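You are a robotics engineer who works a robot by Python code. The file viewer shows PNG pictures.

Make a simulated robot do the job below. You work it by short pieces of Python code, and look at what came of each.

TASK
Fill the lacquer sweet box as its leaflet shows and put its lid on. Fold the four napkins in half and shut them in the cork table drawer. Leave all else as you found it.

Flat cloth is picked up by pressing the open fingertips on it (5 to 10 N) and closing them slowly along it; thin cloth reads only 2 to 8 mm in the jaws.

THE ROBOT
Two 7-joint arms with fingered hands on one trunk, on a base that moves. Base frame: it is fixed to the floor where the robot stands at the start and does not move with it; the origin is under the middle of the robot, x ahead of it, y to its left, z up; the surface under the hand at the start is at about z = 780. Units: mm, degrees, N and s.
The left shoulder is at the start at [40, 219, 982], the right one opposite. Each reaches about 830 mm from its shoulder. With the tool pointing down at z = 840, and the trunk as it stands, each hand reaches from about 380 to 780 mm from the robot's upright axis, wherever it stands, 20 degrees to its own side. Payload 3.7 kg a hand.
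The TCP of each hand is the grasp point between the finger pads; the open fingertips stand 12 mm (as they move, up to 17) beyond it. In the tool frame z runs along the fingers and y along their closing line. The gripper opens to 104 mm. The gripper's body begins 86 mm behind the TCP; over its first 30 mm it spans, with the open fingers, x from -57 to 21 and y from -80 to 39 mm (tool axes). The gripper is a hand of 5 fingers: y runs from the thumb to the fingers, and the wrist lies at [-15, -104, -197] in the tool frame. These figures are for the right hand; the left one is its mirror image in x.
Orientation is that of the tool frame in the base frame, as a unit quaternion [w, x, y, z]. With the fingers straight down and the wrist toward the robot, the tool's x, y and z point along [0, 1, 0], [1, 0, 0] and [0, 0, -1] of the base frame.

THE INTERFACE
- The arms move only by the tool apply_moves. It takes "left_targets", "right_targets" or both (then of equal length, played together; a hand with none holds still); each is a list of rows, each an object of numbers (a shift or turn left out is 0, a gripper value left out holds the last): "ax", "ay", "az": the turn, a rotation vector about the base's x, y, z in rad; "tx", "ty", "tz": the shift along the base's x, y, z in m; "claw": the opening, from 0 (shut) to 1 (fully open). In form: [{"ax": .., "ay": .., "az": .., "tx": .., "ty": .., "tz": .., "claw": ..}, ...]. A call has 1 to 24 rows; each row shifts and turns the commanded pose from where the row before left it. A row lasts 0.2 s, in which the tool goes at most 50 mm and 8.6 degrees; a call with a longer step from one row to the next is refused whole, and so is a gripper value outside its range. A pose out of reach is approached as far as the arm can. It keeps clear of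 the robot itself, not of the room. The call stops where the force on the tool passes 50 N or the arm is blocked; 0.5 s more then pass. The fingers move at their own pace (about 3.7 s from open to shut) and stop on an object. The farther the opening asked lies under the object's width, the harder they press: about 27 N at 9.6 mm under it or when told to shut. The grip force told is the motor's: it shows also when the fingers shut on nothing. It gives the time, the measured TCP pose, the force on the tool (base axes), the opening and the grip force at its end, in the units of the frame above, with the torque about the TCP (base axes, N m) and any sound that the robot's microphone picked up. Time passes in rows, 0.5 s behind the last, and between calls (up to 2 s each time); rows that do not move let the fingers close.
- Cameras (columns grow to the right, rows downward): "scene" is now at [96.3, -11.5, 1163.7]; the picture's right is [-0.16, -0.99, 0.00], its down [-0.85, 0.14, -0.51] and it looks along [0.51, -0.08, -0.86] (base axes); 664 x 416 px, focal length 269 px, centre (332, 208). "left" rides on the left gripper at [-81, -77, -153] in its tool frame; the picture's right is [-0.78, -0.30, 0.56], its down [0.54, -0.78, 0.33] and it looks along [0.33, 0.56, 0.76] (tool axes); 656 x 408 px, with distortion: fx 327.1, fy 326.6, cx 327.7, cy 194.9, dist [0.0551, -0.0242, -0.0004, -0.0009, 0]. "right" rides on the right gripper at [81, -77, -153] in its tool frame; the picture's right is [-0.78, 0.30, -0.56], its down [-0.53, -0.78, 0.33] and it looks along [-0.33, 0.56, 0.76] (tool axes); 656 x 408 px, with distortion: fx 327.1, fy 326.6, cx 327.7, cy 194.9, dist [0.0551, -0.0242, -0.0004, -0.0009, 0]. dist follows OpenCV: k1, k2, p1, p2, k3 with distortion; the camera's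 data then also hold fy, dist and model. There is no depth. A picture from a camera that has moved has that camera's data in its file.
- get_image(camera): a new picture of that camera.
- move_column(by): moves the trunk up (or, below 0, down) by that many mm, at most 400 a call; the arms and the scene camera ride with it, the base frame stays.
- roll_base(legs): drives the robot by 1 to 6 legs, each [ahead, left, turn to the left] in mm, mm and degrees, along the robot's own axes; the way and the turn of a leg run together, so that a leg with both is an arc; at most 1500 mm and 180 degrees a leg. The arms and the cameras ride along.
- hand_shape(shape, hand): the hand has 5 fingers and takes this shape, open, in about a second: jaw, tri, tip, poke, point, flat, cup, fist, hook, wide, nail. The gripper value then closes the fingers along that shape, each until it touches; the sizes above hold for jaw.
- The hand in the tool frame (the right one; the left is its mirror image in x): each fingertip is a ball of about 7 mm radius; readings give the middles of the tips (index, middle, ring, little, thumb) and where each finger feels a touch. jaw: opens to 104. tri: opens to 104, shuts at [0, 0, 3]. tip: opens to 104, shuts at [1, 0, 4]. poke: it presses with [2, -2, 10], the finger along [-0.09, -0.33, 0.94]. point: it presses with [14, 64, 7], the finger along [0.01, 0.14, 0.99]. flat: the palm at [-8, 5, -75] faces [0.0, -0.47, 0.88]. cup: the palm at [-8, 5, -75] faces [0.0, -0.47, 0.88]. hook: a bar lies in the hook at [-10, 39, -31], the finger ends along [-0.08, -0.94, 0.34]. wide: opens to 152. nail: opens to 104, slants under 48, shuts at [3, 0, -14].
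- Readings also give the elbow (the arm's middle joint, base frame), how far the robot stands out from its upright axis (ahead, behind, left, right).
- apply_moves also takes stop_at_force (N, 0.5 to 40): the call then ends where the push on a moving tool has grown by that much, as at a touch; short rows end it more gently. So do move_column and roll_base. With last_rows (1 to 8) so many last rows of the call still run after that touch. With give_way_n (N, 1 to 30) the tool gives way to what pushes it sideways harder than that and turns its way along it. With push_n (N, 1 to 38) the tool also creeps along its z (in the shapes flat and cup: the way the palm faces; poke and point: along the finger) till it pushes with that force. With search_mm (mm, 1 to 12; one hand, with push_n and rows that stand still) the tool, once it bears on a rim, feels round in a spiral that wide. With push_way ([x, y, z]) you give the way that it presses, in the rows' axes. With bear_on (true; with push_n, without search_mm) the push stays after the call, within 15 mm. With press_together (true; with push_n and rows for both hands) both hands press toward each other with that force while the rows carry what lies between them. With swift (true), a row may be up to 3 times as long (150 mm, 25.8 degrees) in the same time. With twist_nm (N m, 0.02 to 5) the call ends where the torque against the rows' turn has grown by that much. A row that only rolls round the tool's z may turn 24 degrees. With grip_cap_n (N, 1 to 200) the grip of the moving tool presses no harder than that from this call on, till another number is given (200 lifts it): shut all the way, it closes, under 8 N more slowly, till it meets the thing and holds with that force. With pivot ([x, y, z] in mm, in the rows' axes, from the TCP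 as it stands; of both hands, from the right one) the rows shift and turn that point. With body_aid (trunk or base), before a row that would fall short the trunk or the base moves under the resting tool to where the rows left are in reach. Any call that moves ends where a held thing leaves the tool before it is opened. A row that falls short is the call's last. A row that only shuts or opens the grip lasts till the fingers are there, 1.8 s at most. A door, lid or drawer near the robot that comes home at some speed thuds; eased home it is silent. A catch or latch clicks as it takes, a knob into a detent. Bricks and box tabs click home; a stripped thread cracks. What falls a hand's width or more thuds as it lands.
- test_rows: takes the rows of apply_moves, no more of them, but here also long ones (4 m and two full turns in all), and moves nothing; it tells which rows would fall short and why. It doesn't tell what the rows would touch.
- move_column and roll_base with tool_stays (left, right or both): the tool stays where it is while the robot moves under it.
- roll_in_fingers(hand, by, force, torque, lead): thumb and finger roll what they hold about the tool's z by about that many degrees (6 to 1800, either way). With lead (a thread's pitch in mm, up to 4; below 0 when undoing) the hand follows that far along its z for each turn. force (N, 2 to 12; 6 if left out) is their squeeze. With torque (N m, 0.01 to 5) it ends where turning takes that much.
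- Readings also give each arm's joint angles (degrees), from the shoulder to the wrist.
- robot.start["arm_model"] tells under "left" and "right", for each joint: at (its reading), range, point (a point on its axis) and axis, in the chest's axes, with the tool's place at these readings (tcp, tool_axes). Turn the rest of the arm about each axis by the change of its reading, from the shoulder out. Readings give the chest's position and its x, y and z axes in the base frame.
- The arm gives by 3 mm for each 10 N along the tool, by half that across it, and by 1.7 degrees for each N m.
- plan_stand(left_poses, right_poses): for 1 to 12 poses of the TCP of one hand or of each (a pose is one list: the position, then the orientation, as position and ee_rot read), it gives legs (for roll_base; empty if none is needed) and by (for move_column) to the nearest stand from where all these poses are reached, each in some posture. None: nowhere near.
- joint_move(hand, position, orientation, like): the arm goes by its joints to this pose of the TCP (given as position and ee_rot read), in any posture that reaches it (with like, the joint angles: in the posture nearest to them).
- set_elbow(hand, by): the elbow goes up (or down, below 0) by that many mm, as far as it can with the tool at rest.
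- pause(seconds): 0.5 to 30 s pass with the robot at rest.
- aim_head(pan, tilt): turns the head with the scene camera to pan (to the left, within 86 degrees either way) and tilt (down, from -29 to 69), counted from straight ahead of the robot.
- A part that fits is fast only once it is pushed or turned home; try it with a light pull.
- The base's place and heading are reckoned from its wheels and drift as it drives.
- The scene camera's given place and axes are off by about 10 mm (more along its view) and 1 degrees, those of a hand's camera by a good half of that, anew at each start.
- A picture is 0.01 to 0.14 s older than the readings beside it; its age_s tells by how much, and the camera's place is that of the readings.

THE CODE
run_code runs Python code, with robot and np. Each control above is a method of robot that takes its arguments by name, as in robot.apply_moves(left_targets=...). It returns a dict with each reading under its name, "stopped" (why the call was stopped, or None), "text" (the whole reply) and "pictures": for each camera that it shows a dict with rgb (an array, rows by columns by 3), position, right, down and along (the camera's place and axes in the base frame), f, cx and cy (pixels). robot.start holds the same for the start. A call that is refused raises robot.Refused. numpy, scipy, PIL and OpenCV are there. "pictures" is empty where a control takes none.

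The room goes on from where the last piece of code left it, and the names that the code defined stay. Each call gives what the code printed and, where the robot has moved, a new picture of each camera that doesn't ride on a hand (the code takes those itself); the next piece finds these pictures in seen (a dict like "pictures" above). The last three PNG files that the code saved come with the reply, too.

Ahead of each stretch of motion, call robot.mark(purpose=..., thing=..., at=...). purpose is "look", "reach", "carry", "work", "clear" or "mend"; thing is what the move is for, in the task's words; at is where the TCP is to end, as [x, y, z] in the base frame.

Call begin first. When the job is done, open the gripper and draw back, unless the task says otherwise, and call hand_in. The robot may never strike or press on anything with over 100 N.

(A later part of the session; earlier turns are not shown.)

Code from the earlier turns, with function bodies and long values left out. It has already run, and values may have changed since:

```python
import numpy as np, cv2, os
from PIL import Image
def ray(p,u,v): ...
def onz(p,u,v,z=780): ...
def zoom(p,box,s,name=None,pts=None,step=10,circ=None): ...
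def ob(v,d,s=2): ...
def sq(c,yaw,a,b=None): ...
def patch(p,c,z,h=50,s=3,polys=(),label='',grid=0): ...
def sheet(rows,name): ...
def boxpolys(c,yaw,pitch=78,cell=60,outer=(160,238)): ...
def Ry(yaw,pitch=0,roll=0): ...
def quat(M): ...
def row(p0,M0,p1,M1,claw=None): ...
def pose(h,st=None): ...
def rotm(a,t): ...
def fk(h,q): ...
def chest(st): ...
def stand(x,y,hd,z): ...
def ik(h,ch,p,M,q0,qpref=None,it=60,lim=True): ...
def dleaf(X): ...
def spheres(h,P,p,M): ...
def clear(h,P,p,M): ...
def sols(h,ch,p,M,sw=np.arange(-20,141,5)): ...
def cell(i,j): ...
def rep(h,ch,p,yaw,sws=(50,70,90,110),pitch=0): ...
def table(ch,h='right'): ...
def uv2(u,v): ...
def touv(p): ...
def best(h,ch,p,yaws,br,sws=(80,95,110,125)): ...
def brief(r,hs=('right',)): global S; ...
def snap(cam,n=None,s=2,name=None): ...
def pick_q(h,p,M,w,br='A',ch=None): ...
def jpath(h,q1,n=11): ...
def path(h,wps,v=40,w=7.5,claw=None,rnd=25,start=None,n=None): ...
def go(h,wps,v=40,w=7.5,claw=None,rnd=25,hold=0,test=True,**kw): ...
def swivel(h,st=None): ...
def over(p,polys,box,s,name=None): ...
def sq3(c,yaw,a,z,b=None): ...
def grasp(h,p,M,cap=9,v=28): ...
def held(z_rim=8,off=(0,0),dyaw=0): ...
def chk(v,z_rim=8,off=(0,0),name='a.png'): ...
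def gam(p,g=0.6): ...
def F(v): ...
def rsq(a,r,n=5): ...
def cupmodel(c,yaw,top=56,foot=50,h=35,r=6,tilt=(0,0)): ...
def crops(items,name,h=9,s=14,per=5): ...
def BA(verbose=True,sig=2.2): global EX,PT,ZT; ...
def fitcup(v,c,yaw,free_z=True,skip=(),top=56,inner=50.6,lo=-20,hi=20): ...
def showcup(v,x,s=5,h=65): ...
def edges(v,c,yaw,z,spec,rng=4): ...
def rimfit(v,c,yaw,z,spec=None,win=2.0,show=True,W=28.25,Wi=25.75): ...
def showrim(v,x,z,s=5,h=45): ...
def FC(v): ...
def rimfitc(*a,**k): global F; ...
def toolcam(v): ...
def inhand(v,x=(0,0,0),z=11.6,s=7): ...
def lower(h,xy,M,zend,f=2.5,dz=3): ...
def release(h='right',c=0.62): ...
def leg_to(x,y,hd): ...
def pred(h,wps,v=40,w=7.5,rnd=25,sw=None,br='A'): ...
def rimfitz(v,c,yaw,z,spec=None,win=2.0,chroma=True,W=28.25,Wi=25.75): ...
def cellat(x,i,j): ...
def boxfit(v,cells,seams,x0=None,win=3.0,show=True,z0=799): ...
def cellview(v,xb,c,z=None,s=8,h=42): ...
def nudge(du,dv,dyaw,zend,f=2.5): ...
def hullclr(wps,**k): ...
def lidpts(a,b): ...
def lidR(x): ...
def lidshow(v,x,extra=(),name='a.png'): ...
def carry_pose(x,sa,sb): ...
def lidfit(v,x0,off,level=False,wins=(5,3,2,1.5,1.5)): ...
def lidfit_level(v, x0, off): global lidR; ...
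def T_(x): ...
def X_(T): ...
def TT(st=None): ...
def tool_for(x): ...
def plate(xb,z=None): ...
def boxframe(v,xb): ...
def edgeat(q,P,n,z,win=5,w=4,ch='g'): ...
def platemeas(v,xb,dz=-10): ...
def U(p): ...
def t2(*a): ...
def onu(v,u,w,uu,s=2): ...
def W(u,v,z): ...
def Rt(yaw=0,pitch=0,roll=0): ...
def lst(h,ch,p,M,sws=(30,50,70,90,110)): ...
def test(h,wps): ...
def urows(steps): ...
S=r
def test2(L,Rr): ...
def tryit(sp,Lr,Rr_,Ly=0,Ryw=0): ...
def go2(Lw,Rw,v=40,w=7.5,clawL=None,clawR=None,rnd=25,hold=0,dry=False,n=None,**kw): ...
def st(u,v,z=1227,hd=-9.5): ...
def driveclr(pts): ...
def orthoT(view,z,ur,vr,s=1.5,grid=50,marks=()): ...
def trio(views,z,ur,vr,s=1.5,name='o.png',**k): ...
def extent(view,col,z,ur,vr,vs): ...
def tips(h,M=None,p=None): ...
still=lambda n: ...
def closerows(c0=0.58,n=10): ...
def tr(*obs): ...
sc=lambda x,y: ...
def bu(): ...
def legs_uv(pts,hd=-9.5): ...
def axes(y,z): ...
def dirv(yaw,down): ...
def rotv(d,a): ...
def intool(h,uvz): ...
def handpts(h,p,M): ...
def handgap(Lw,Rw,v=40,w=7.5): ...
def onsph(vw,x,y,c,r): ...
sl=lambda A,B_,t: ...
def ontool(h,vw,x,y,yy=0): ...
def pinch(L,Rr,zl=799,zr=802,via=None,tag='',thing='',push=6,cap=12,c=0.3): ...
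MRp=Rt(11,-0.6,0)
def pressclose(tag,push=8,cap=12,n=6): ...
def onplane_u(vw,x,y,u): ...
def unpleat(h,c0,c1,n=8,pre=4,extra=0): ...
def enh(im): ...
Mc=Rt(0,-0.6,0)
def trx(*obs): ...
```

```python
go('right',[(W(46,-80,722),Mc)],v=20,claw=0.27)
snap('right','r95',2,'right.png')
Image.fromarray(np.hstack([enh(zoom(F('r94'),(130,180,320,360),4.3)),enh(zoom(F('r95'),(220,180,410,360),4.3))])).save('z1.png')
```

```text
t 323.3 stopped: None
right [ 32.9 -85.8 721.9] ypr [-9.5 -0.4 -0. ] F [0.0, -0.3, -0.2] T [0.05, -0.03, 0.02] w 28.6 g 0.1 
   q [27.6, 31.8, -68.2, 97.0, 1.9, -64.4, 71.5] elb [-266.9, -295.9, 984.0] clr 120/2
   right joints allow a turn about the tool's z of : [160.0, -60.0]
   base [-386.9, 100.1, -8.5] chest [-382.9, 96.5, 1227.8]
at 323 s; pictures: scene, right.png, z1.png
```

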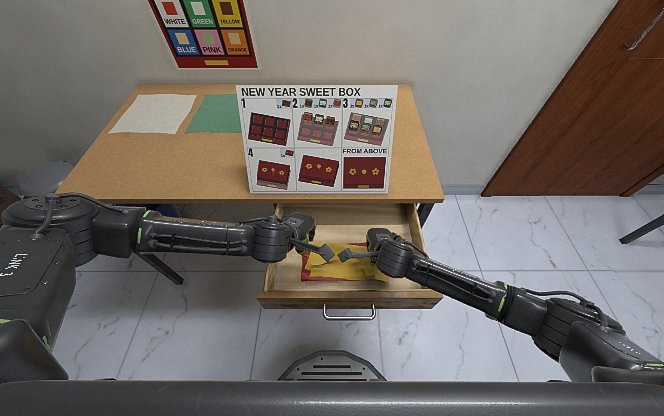

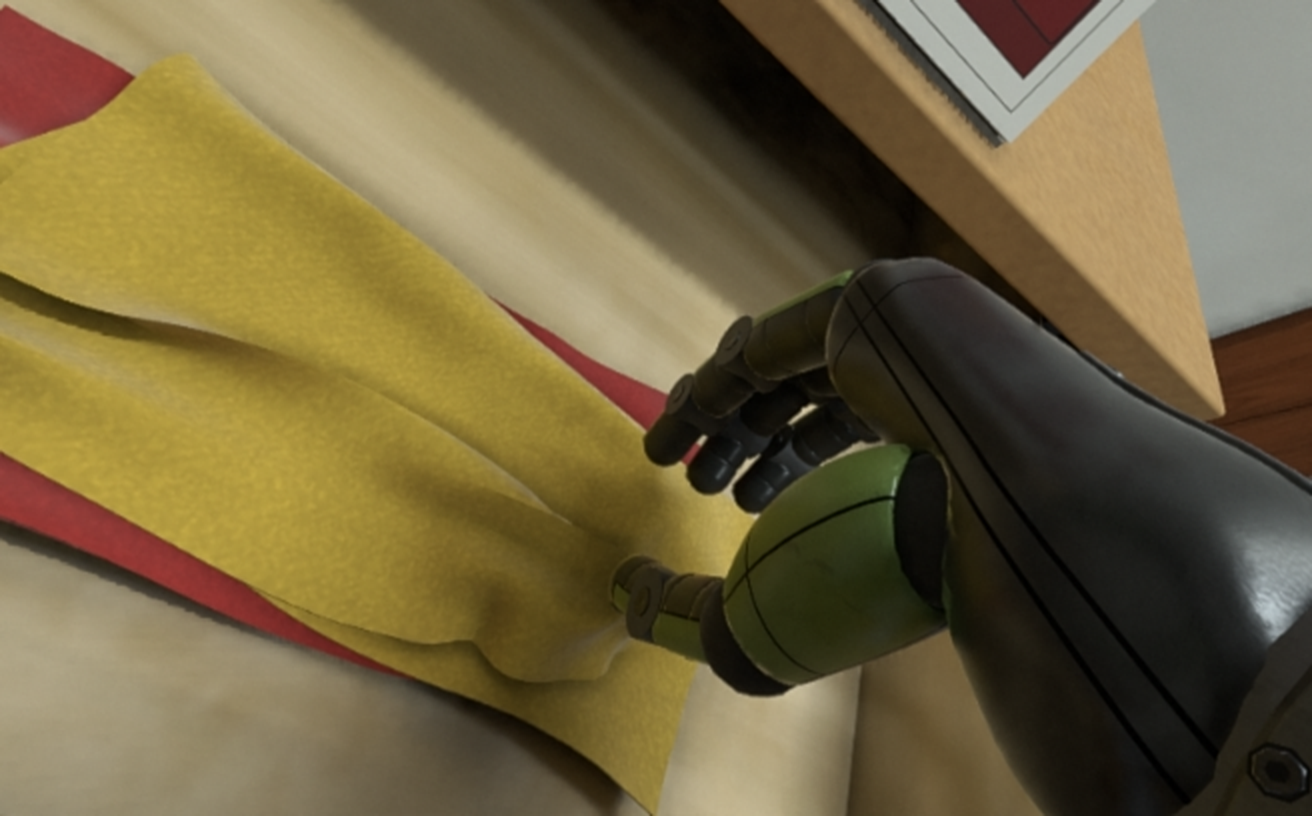

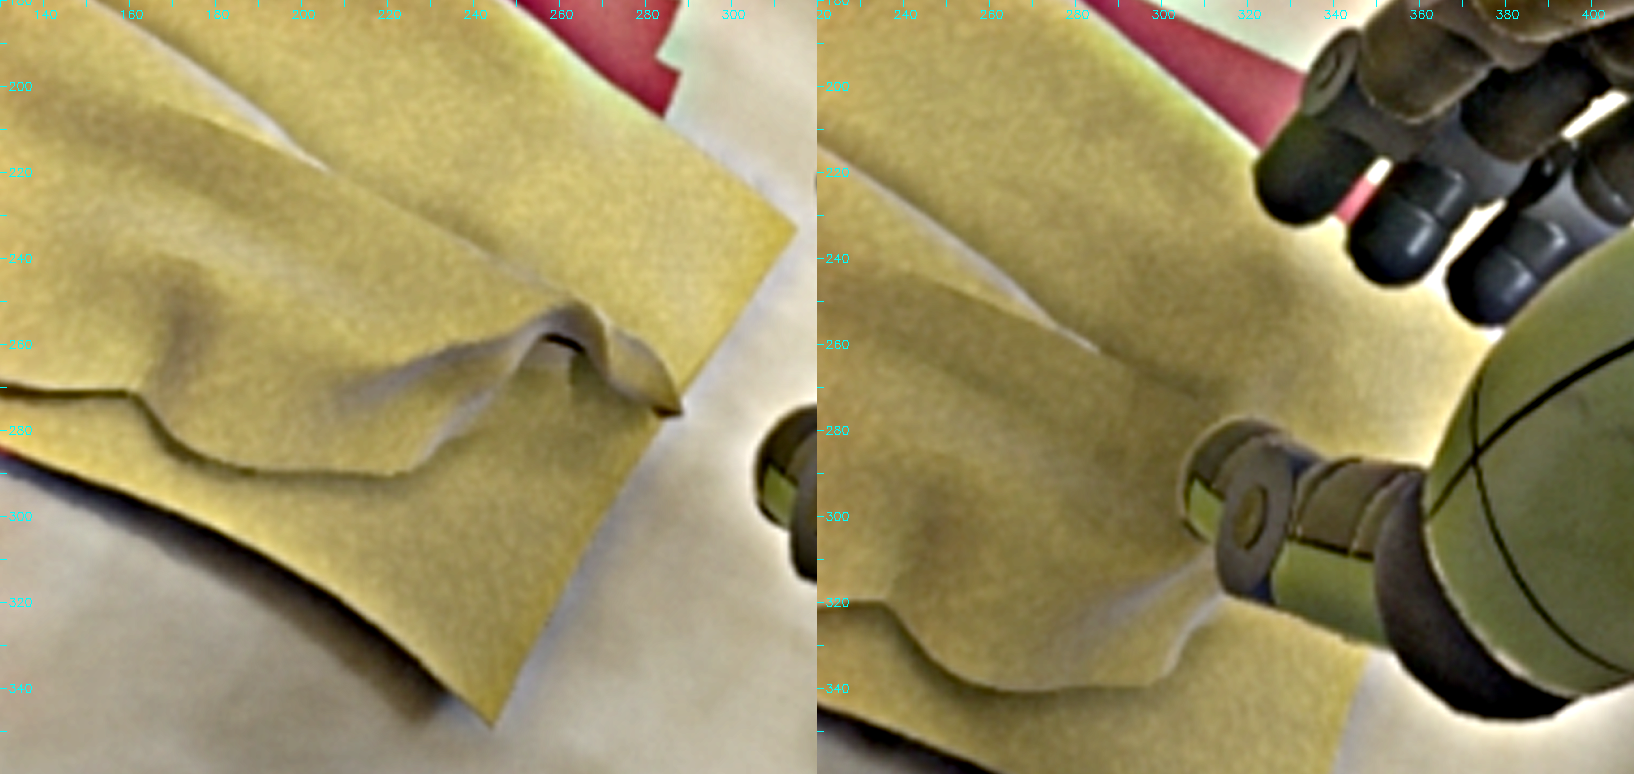

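```python
print('kink',trx(('r94',226,288),('r95',300,338)))
print('arch',trx(('r94',161,271),('r95',236,320)))
print('junction',trx(('r94',206,219),('r95',285,261)))
# left camera, with the left arm's offset taken from the red corner
def trl(obsL,obsR,off):
    o1,d1=ray(F(obsL[0]),*obsL[1:]); o2,d2=ray(F(obsR[0]),*obsR[1:]); o1=o1+off
    A=np.zeros((3,3));b=np.zeros(3)
    for o,d in((o1,d1),(o2,d2)): Mx=np.eye(3)-np.outer(d,d); A+=Mx;b+=Mx@o
    X=np.linalg.solve(A,b); return np.r_[touv(X),X[2]].round(1),round(float(np.linalg.norm(np.cross(X-o1,d1))),1)
off=np.array(onz(F('r94'),288.5,179,675))-np.array(onz(F('l48'),524,50,675)); print(off)
print('fold corner',trl(('l48',603,18.5),('r94',315,233),off))
print('arch',trl(('l48',612,161),('r94',161,271),off))
print('apex',trl(('l48',624,62),('r94',262,250.5),off))
print('junction',trl(('l48',563,120),('r94',206,219),off))
print('hole',trl(('l48',628,74),('r94',256,258.5),off))
```

```text
kink (array([   9.8, -100.3,  677.2]), [0.9, 0.9], array([-21. , -37.1,  44.4]))
arch (array([  2.6, -57.8, 675.8]), [0.1, 0.1], array([ 21.4, -44.3,  45.8]))
junction (array([ 37.8, -61.8, 700.5]), [0.0, 0.0], array([17.4, -8.9, 21.3]))
[ 6.5 -8.2  0. ]
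fold corner (array([  85.4, -148.8,  679.5]), 0.3)
arch (array([  2. , -57.7, 678. ]), 0.1)
apex (array([  34.3, -102.3,  711.4]), 0.5)
junction (array([ 42.8, -62.9, 688.2]), 0.0)
hole (array([  32.7, -105.3,  696.2]), 0.1)
at 323 s; pictures: none, as the robot has not moved
```

```python
Ms=Rt(8,-0.6,0)
go('right',[(W(42,-87,712),Ms),(W(42,-87,692),Ms)],v=8,claw=0.4,rnd=5,n=None) if False else go('right',[(W(42,-87,712),Ms),(W(42,-87,692),Ms)],v=8,claw=0.4,rnd=5)
r=brief(robot.apply_moves(right_targets=still(4),push_n=5),('right',))
snap('right','r96',0); snap('left','l49',0)
Image.fromarray(np.hstack([enh(zoom(F('r96'),(220,180,410,360),4.3)),enh(zoom(F('l49'),(466,0,656,180),4.3))])).save('z1.png'); print(U(pose('right')[0]))
```

```text
t 324.8 stopped: None
right [ 26.6 -93.  692.1] ypr [-1.5 -0.6 -0.2] F [0.0, -0.1, 0.0] T [0.01, -0.02, 0.01] w 42.0 g 0.2 
   q [26.8, 33.7, -70.2, 92.6, 2.1, -53.4, 66.7] elb [-274.0, -304.1, 987.0] clr 123/2
   right joints allow a turn about the tool's z of : [160.0, -50.0]
   base [-386.9, 100.1, -8.5] chest [-383.1, 96.3, 1227.8]
t 326.1 stopped: None
right [ 26.1 -93.3 683.4] ypr [-1.5 -0.6 -0.2] F [0.3, -0.2, 0.4] T [0.03, 0.0, 0.02] w 42.0 g 0.1 
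   q [26.3, 33.0, -70.2, 90.8, 1.2, -52.2, 67.0] elb [-275.1, -301.1, 984.0] clr 125/2
   left_mean force : [-0.18, 0.09, 0.52]
   right_mean force : [0.06, -0.03, -0.03]
   right joints allow a turn about the tool's z of : [160.0, -50.0]
   base [-386.9, 100.1, -8.5] chest [-383.1, 96.3, 1227.8]
[ 41. -88. 683.]
at 326 s; pictures: scene, z1.png
```

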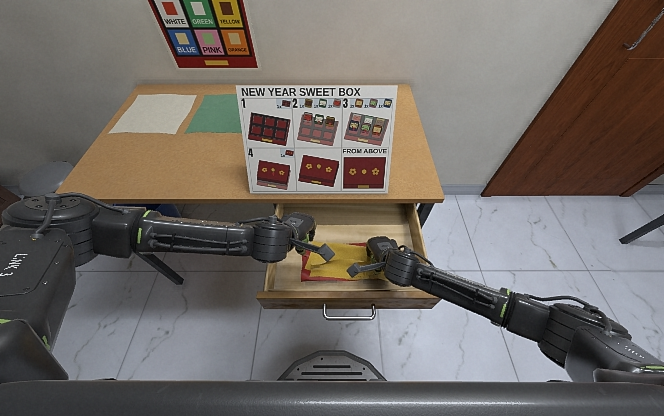

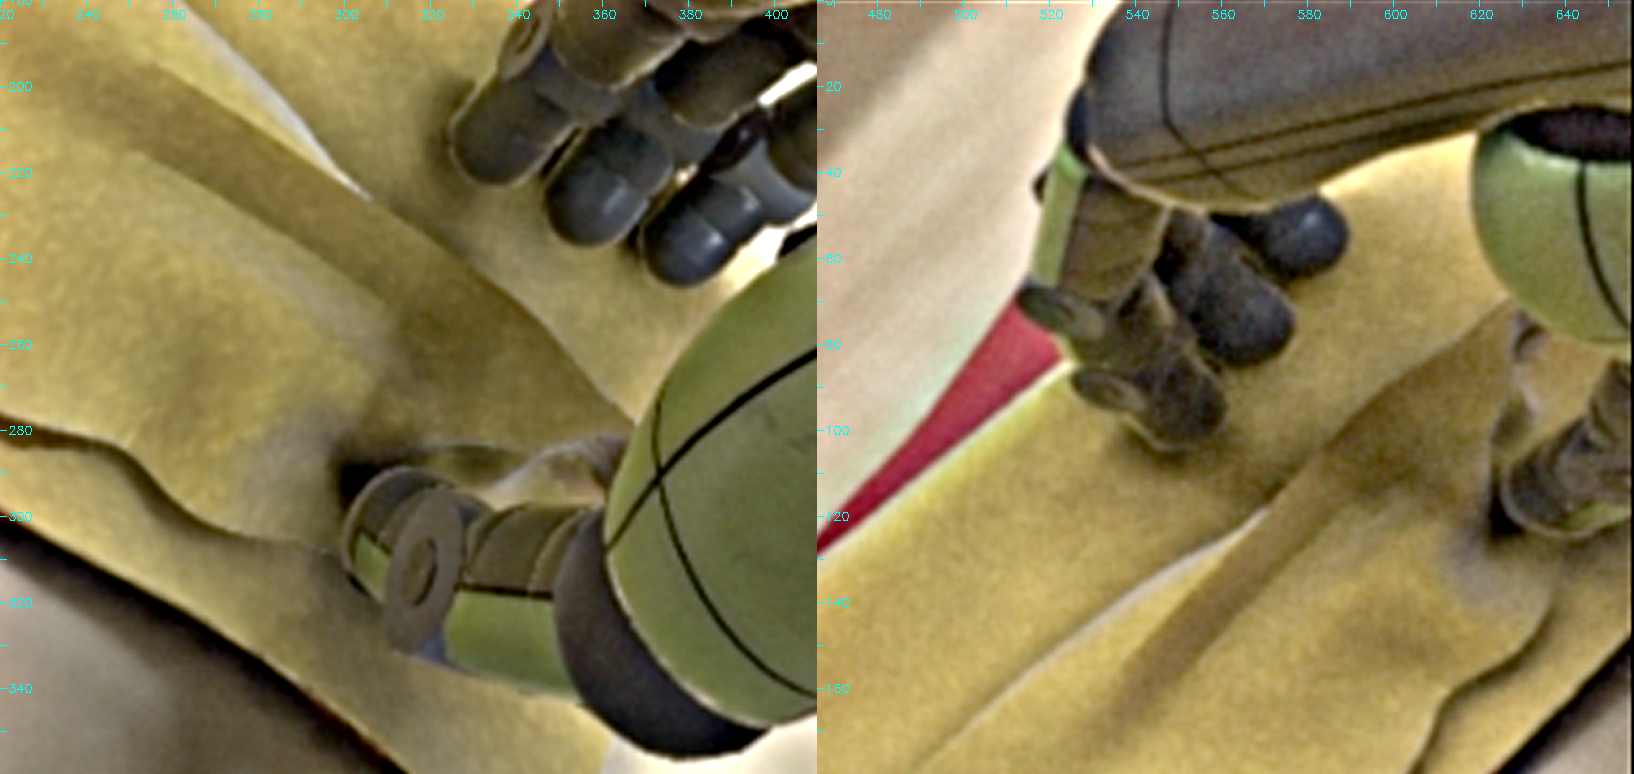

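```python
r=brief(robot.apply_moves(right_targets=still(6),push_n=5),('right',)); print(U(pose('right')[0]))
rows=[dict(claw=float(c)) for c in np.linspace(0.4,0.8,8)[1:]]+still(1)
if S['right_contact_force'][2]>2.5:
    r=brief(robot.apply_moves(right_targets=rows,push_n=5),('right',))
snap('right','r97',2,'right.png'); snap('left','l50',0)
Image.fromarray(np.hstack([enh(zoom(F('r97'),(220,180,410,380),4.3)),enh(zoom(F('l50'),(466,0,656,200),4.3))])).save('z1.png'); print(U(pose('right')[0]))
```

```text
t 327.7 stopped: None
right [ 27.4 -93.1 681.9] ypr [-1.5 -0.7 -0.3] F [0.4, -0.8, 4.5] T [0.03, 0.03, 0.03] w 41.2 g 0.0 
   q [26.3, 32.7, -70.1, 90.2, 1.1, -51.9, 66.9] elb [-274.9, -299.0, 983.0] clr 124/2
   left_mean force : [-0.18, 0.08, 0.47]
   right_mean force : [0.27, -0.72, 4.01]
   right joints allow a turn about the tool's z of : [160.0, -50.0]
   base [-386.9, 100.1, -8.5] chest [-383.4, 96.4, 1227.8]
[ 42. -87. 682.]
t 330.4 stopped: None
right [ 27.8 -92.3 681.7] ypr [-1.5 -1.1 -0.2] F [-0.2, -0.5, 7.5] T [0.0, -0.06, 0.03] w 84.6 g 9.1 
   q [26.1, 32.6, -70.0, 90.0, 0.6, -51.6, 67.1] elb [-275.1, -297.9, 982.0] clr 124/2
   left_mean force : [-0.17, 0.05, 0.49]
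   right_mean force : [0.38, -0.35, 4.86]
   right joints allow a turn about the tool's z of : [150.0, -50.0]
   base [-387.0, 100.1, -8.5] chest [-383.6, 96.6, 1228.1]
[ 43. -86. 682.]
at 331 s; pictures: scene, right.png, z1.png
```

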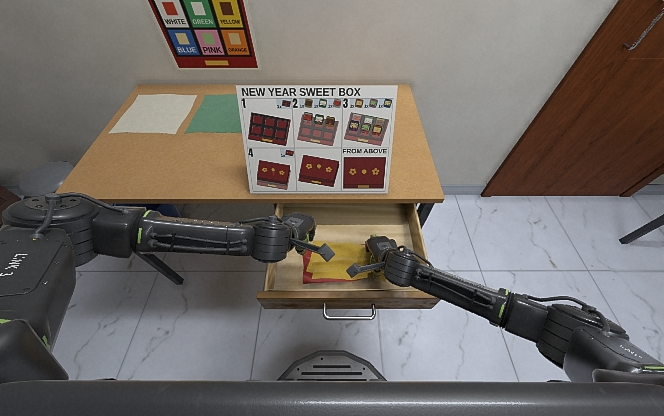

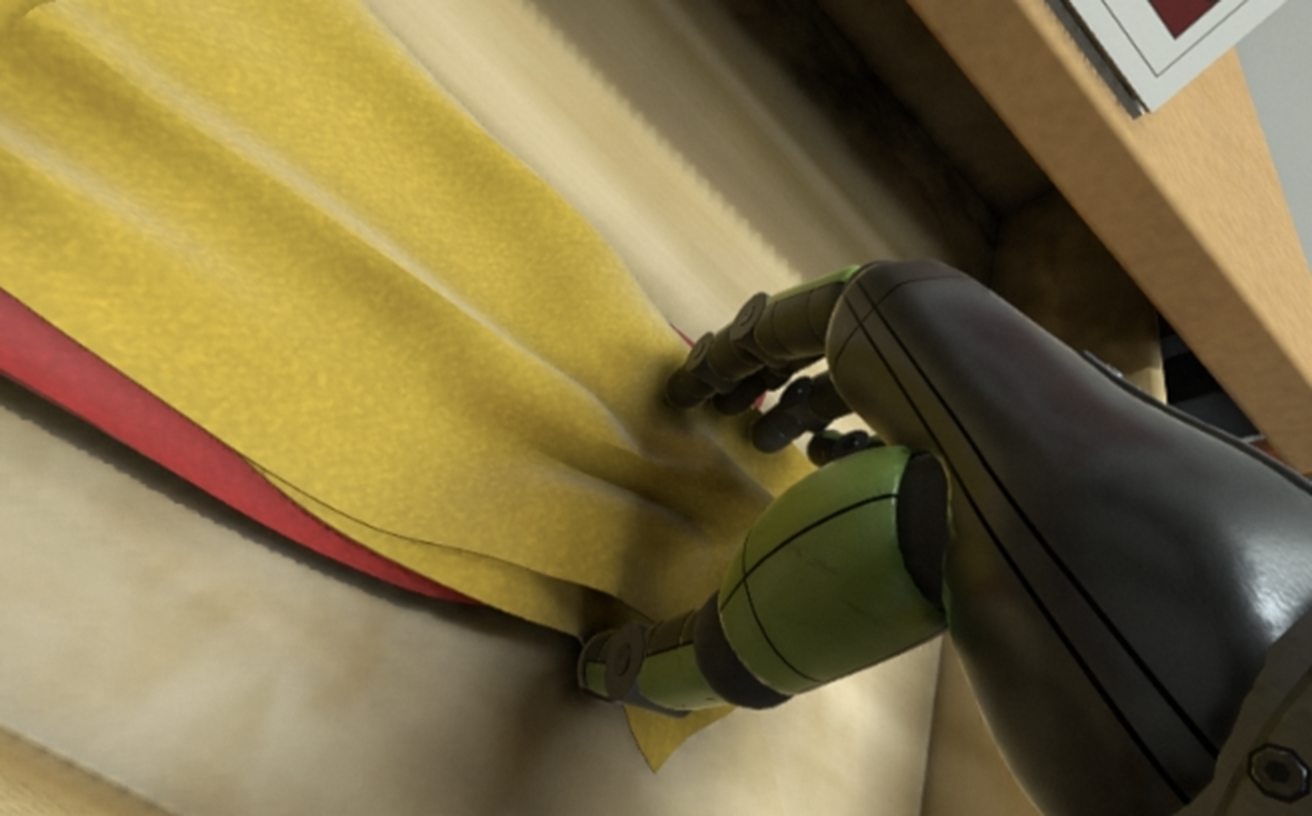

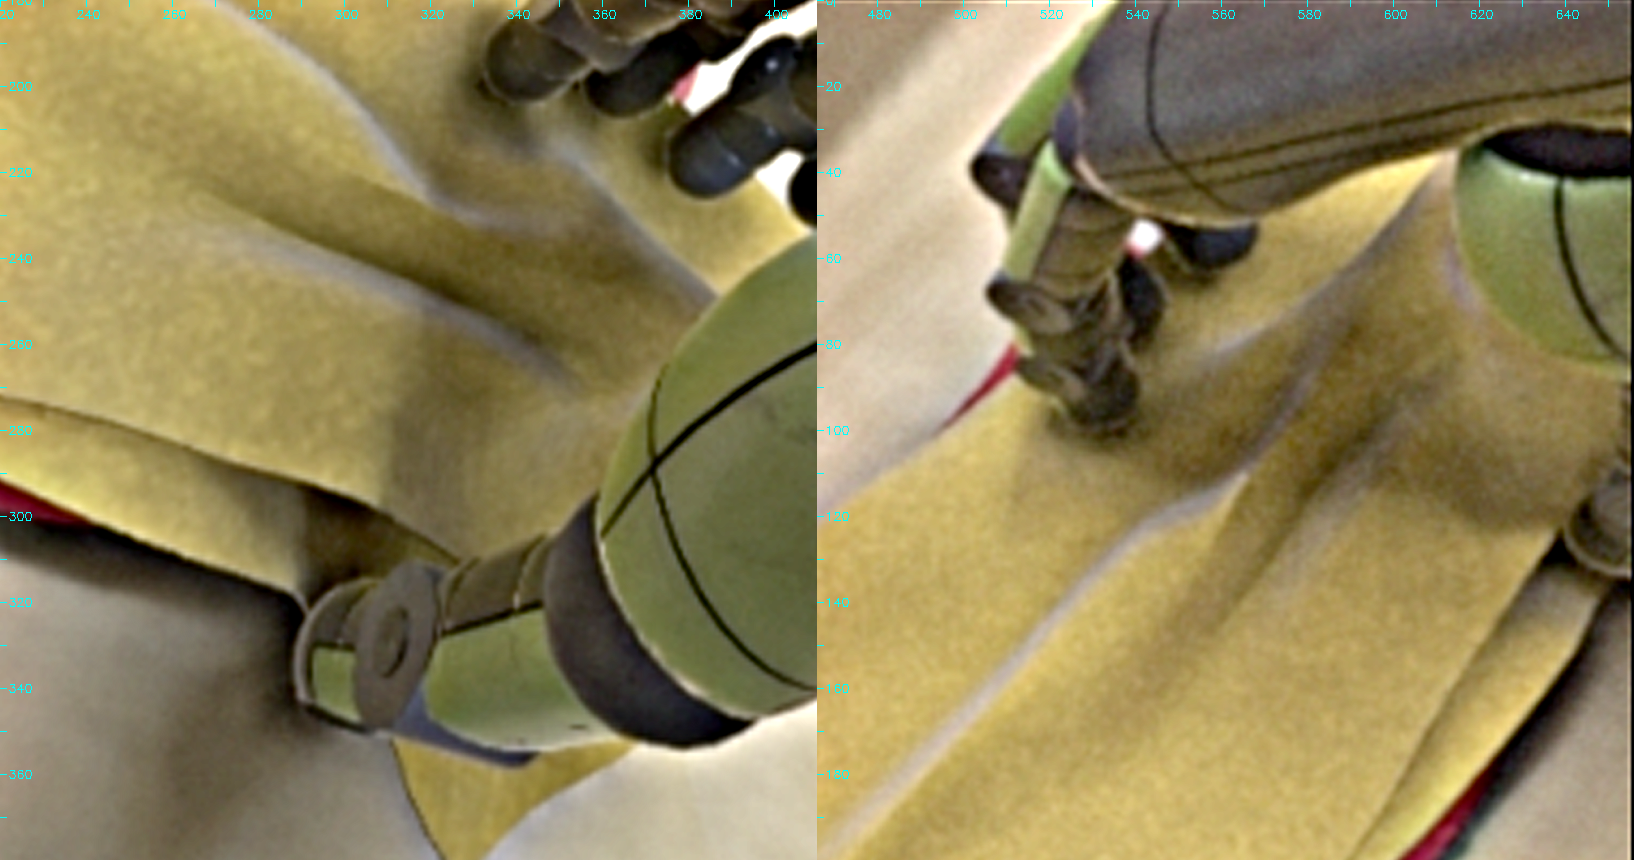

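```python
robot.mark(purpose='clear',thing='yellow napkin',at=W(30,-110,800).tolist())
go('right',[(W(43,-86,715),Ms),(W(32,-108,795),MRp)],v=20,rnd=6)
snap('right','r98',2,'right.png'); snap('left','l51',0); snap('scene','s52',0)
trio(['l51','s52','r98'],671,(-80,160),(-170,170),1.6,name='z2.png')
```

```text
t 333.0 stopped: None
right [  12.1 -112.5  791.9] ypr [ 1.3 -0.1  0.4] F [0.1, 0.1, 0.0] T [0.0, -0.01, 0.0] w 84.6 g 0.0 
   q [31.9, 45.0, -67.6, 112.9, 14.2, -63.3, 61.2] elb [-280.0, -354.9, 1031.0] clr 150/2
   right joints allow a turn about the tool's z of : [90.0, -220.0]
   base [-386.9, 100.1, -8.5] chest [-383.2, 95.8, 1227.5]
at 333 s; pictures: scene, right.png, z2.png
```

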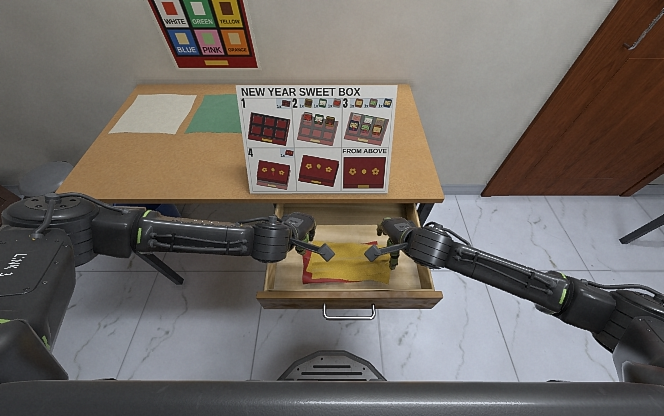

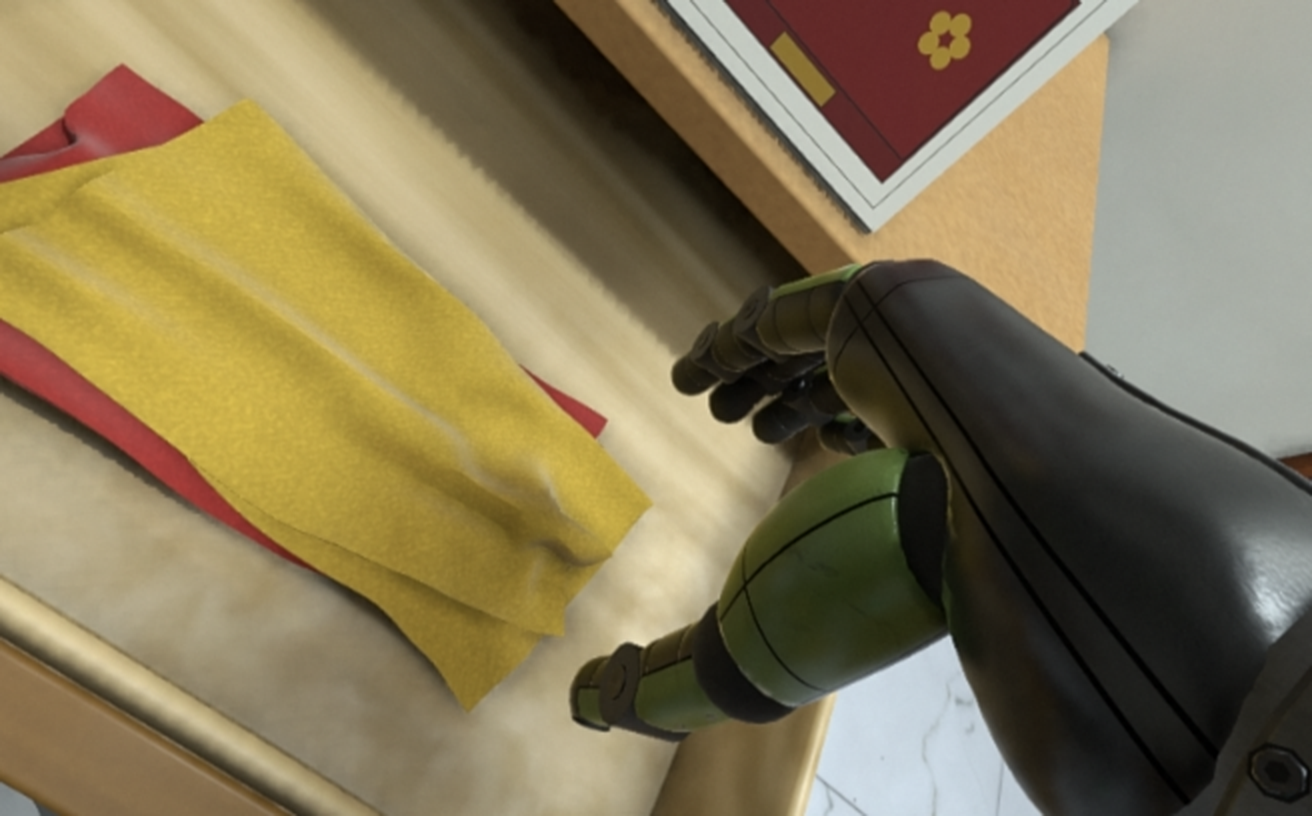

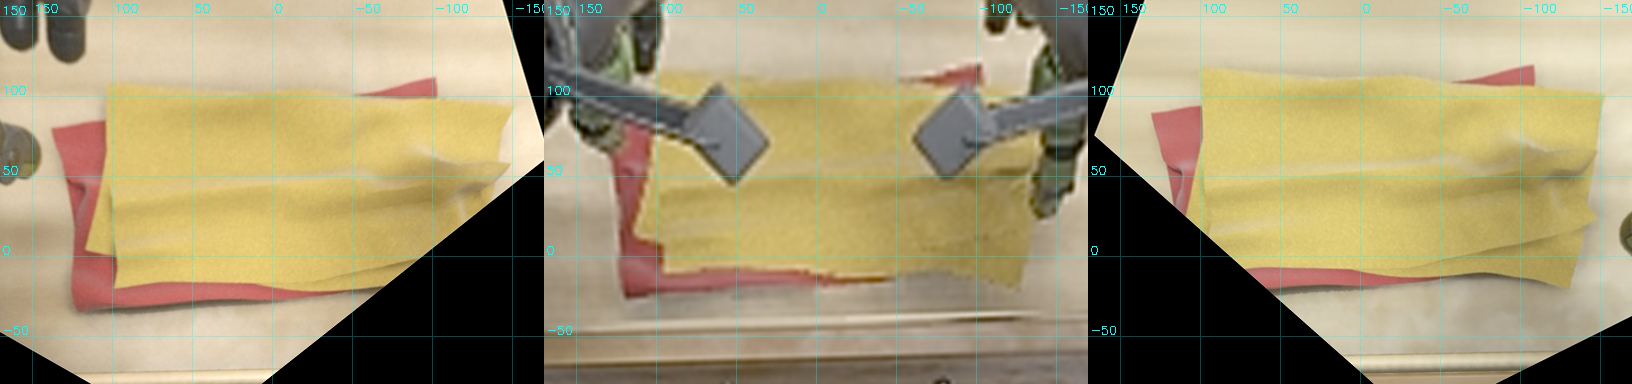

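```python
robot.mark(purpose='mend',thing='yellow napkin (match the corner)',at=W(60,-126,684).tolist())
Mc=Rt(5,-0.6,0)
go('right',[(W(58,-124,745),Mc),(W(60,-126,700),Mc)],v=11,claw=0.3,rnd=8)
snap('right','r99',0); snap('left','l52',0)
Image.fromarray(np.hstack([enh(zoom(F('r98'),(200,190,350,370),4.3)),enh(zoom(F('r99'),(240,190,390,370),4.3))])).save('z1.png')
```

```text
t 335.6 stopped: None
right [  38.7 -133.9  700.4] ypr [-4.1 -0.4 -0.1] F [-0.2, 0.0, -0.1] T [0.0, -0.04, 0.01] w 30.7 g 0.2 
   q [27.2, 37.2, -66.9, 92.2, 6.1, -51.7, 64.6] elb [-278.8, -319.8, 996.9] clr 104/2
   right joints allow a turn about the tool's z of : [160.0, -40.0]
   base [-386.9, 100.1, -8.5] chest [-383.1, 95.9, 1227.5]
at 336 s; pictures: scene, z1.png
```

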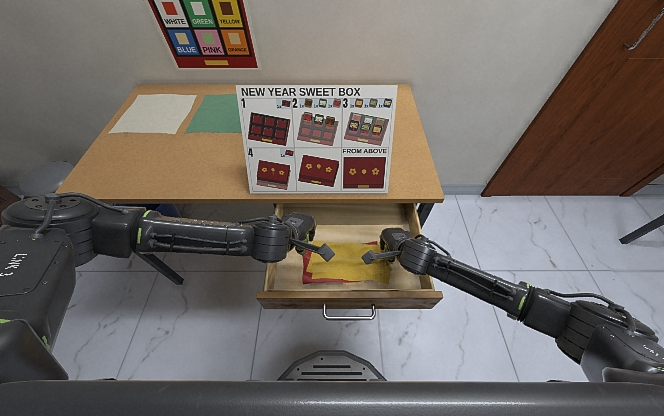

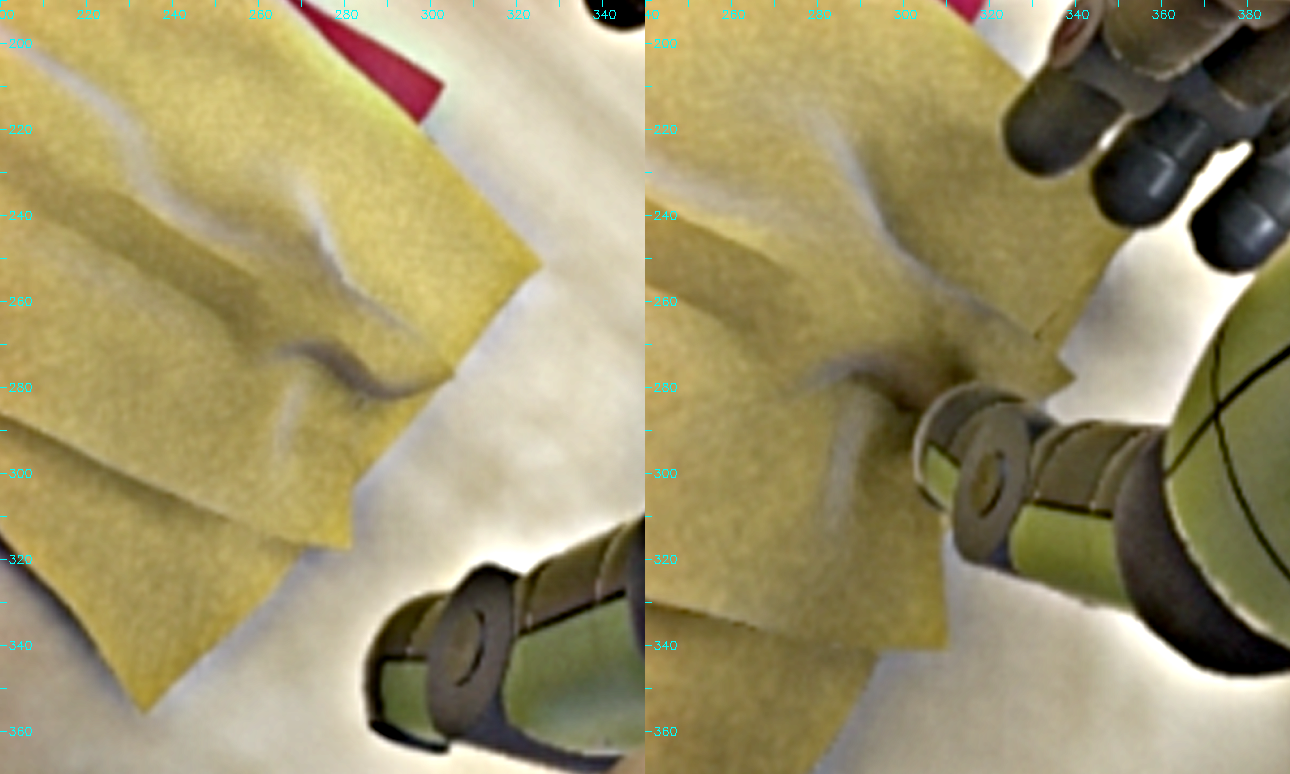

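```python
print('crest tip',trx(('r98',305.5,277),('r99',340,278)))
print('crest',trx(('r98',280,255),('r99',300,249)))
print('front',trx(('r98',272,271),('r99',290,274)))
print('corner',trx(('r98',281.5,317.5),('r99',310,341)))
```

```text
crest tip (array([  56.2, -140.1,  691. ]), [0.2, 0.2], array([-14. ,  -5.4,   9.3]))
crest (array([  59.9, -112.1,  683. ]), [0.3, 0.3], array([13.5,  0.8, 17.4]))
front (array([  45.8, -115.4,  678.7]), [0.5, 0.5], array([ 11.6, -13.6,  21.6]))
corner (array([  21.3, -145.6,  676.6]), [0.4, 0.4], array([-16.2, -40.8,  23.5]))
at 336 s; pictures: none, as the robot has not moved
```

```python
go('right',[(W(57,-128,683),Mc)],v=10)
r=brief(robot.apply_moves(right_targets=[dict(claw=0.0)]+still(2),grip_cap_n=10),('right',)); print(S['right_fingertips'])
go('right',[(W(48,-124,706),Mc),(W(16,-114,708),Mc),(W(23,-115,686),Mc)],v=10,rnd=8,hold=1)
snap('right','r100',2,'right.png'); snap('left','l53',0); snap('scene','s53',0)
trio(['l53','s53','r100'],671,(-80,160),(-170,170),1.6,name='z2.png')
```

```text
t 336.4 stopped: None
right [  34.3 -135.9  682.9] ypr [-4.8 -0.8 -0.1] F [0.1, -0.1, 0.5] T [0.01, 0.01, 0.01] w 30.7 g 0.0 
   q [26.4, 36.5, -68.2, 89.3, 3.3, -49.2, 67.4] elb [-280.8, -316.1, 993.0] clr 111/2
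   right joints allow a turn about the tool's z of : [150.0, -40.0]
   base [-386.9, 100.1, -8.5] chest [-383.2, 95.9, 1227.8]
t 338.8 stopped: None
right [  34.4 -135.9  683.2] ypr [-4.8 -0.7 -0.2] F [-0.1, -0.1, 0.8] T [0.02, 0.0, 0.01] w 0.0 g 9.7 
   q [26.4, 36.5, -68.2, 89.3, 3.3, -49.3, 67.4] elb [-280.9, -317.0, 993.7] clr 111/2
   left_mean force : [-0.13, 0.02, 0.49]
   right_mean force : [-0.02, -0.04, 0.71]
   right joints allow a turn about the tool's z of : [150.0, -40.0]
   base [-386.9, 100.1, -8.5] chest [-383.2, 96.0, 1227.9]
[[6.9, 3.6, 4.7], [-11.0, 3.1, 3.7], [-28.2, -0.4, 0.0], [-43.2, 2.4, -11.9], [0.0, -8.4, 4.0]]
t 341.1 stopped: None
right [   3.5 -117.2  685.1] ypr [-4.2 -0.7 -0.2] F [-0.3, -0.1, 0.3] T [0.02, -0.04, 0.02] w 0.0 g 10.2 
   q [22.2, 37.3, -67.7, 95.4, -1.0, -53.1, 69.4] elb [-300.0, -317.0, 987.1] clr 144/2
   right joints allow a turn about the tool's z of : [170.0, -50.0]
   base [-386.9, 100.1, -8.5] chest [-383.2, 96.0, 1227.9]
at 341 s; pictures: scene, right.png, z2.png
```

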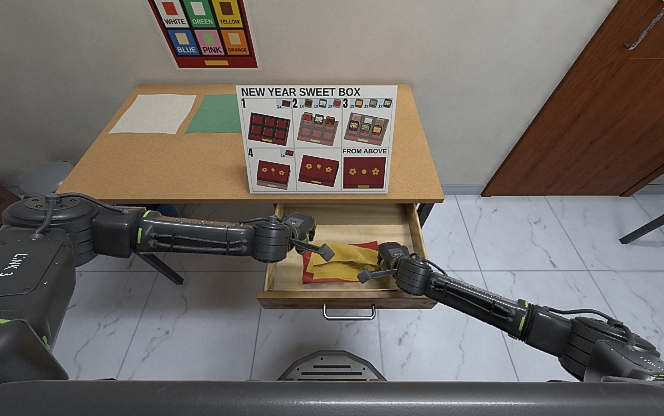

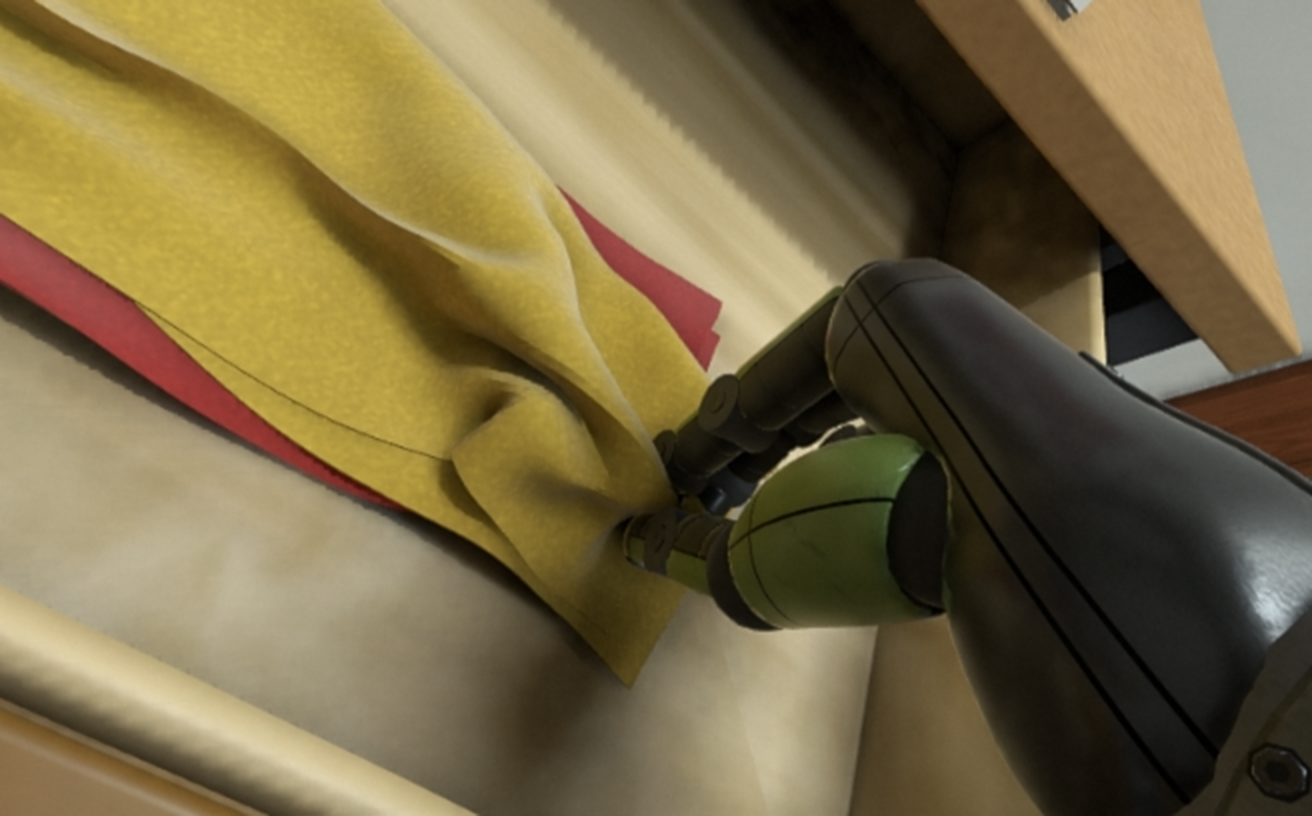

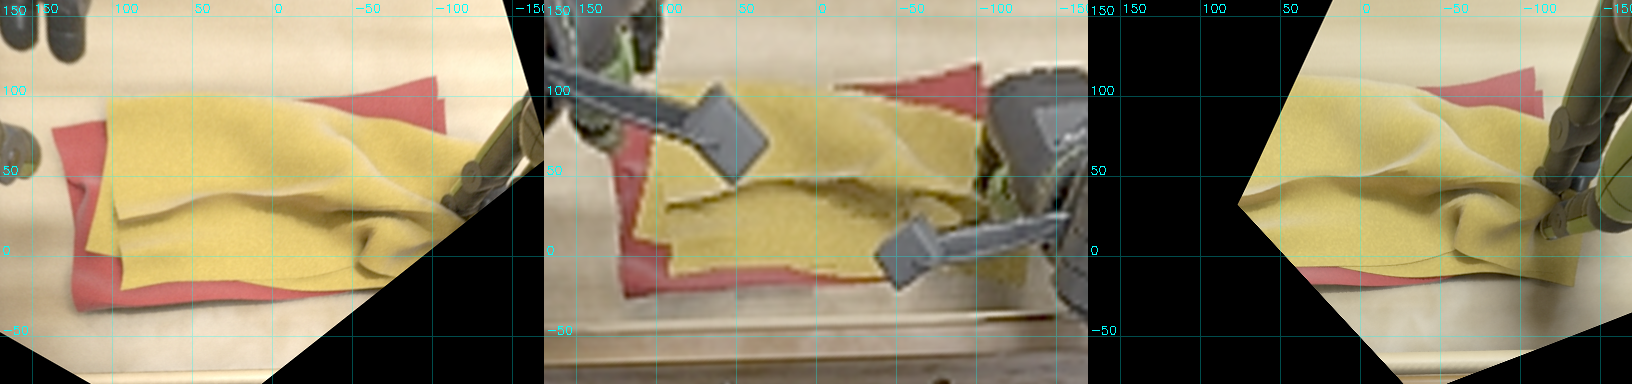

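```python
go('right',[(W(26,-125,687),Mc)],v=6)
robot.mark(purpose='clear',thing='yellow napkin',at=W(40,-90,880).tolist())
r=brief(robot.apply_moves(right_targets=[dict(claw=0.25)]),('right',))
go('right',[(W(26,-125,725),Mc),(W(32,-108,800),MRp)],v=22,rnd=6)
snap('right','r101',2,'right.png'); snap('left','l54',2,'left.png'); snap('scene','s54',0)
trio(['l54','s54','r101'],671,(-80,160),(-170,170),1.6,name='z2.png')
```

```text
t 342.0 stopped: None
right [   5.3 -127.2  687.7] ypr [-4.8 -0.7  0.4] F [0.0, -0.2, 0.1] T [0.03, -0.01, 0.02] w 0.0 g 9.8 
   q [22.2, 38.6, -67.1, 95.6, 0.2, -51.8, 69.3] elb [-302.0, -322.9, 991.1] clr 140/2
   right joints allow a turn about the tool's z of : [170.0, -50.0]
   base [-386.9, 100.1, -8.5] chest [-383.3, 95.9, 1227.9]
t 343.2 stopped: None
right [   5.3 -127.1  687.6] ypr [-4.8 -0.7  0.4] F [-0.1, -0.1, 0.0] T [0.02, -0.03, 0.01] w 25.6 g 0.1 
   q [22.2, 38.6, -67.1, 95.6, 0.2, -51.9, 69.3] elb [-302.0, -322.9, 991.1] clr 140/2
   left_mean force : [-0.02, 0.07, 0.49]
   right_mean force : [-0.02, -0.09, 0.06]
   right joints allow a turn about the tool's z of : [170.0, -50.0]
   base [-386.9, 100.1, -8.5] chest [-383.3, 95.9, 1227.9]
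t 345.1 stopped: None
right [  14.1 -112.5  799.8] ypr [ 1.6 -0.6 -0. ] F [-0.1, -0.2, 0.0] T [0.03, -0.01, 0.01] w 25.6 g 0.2 
   q [31.3, 44.9, -66.0, 113.9, 14.0, -64.5, 59.9] elb [-281.1, -354.0, 1030.0] clr 153/2
   right joints allow a turn about the tool's z of : [70.0, -220.0]
   base [-386.9, 100.1, -8.5] chest [-383.2, 95.8, 1228.0]
at 345 s; pictures: scene, right.png, left.png, z2.png
```

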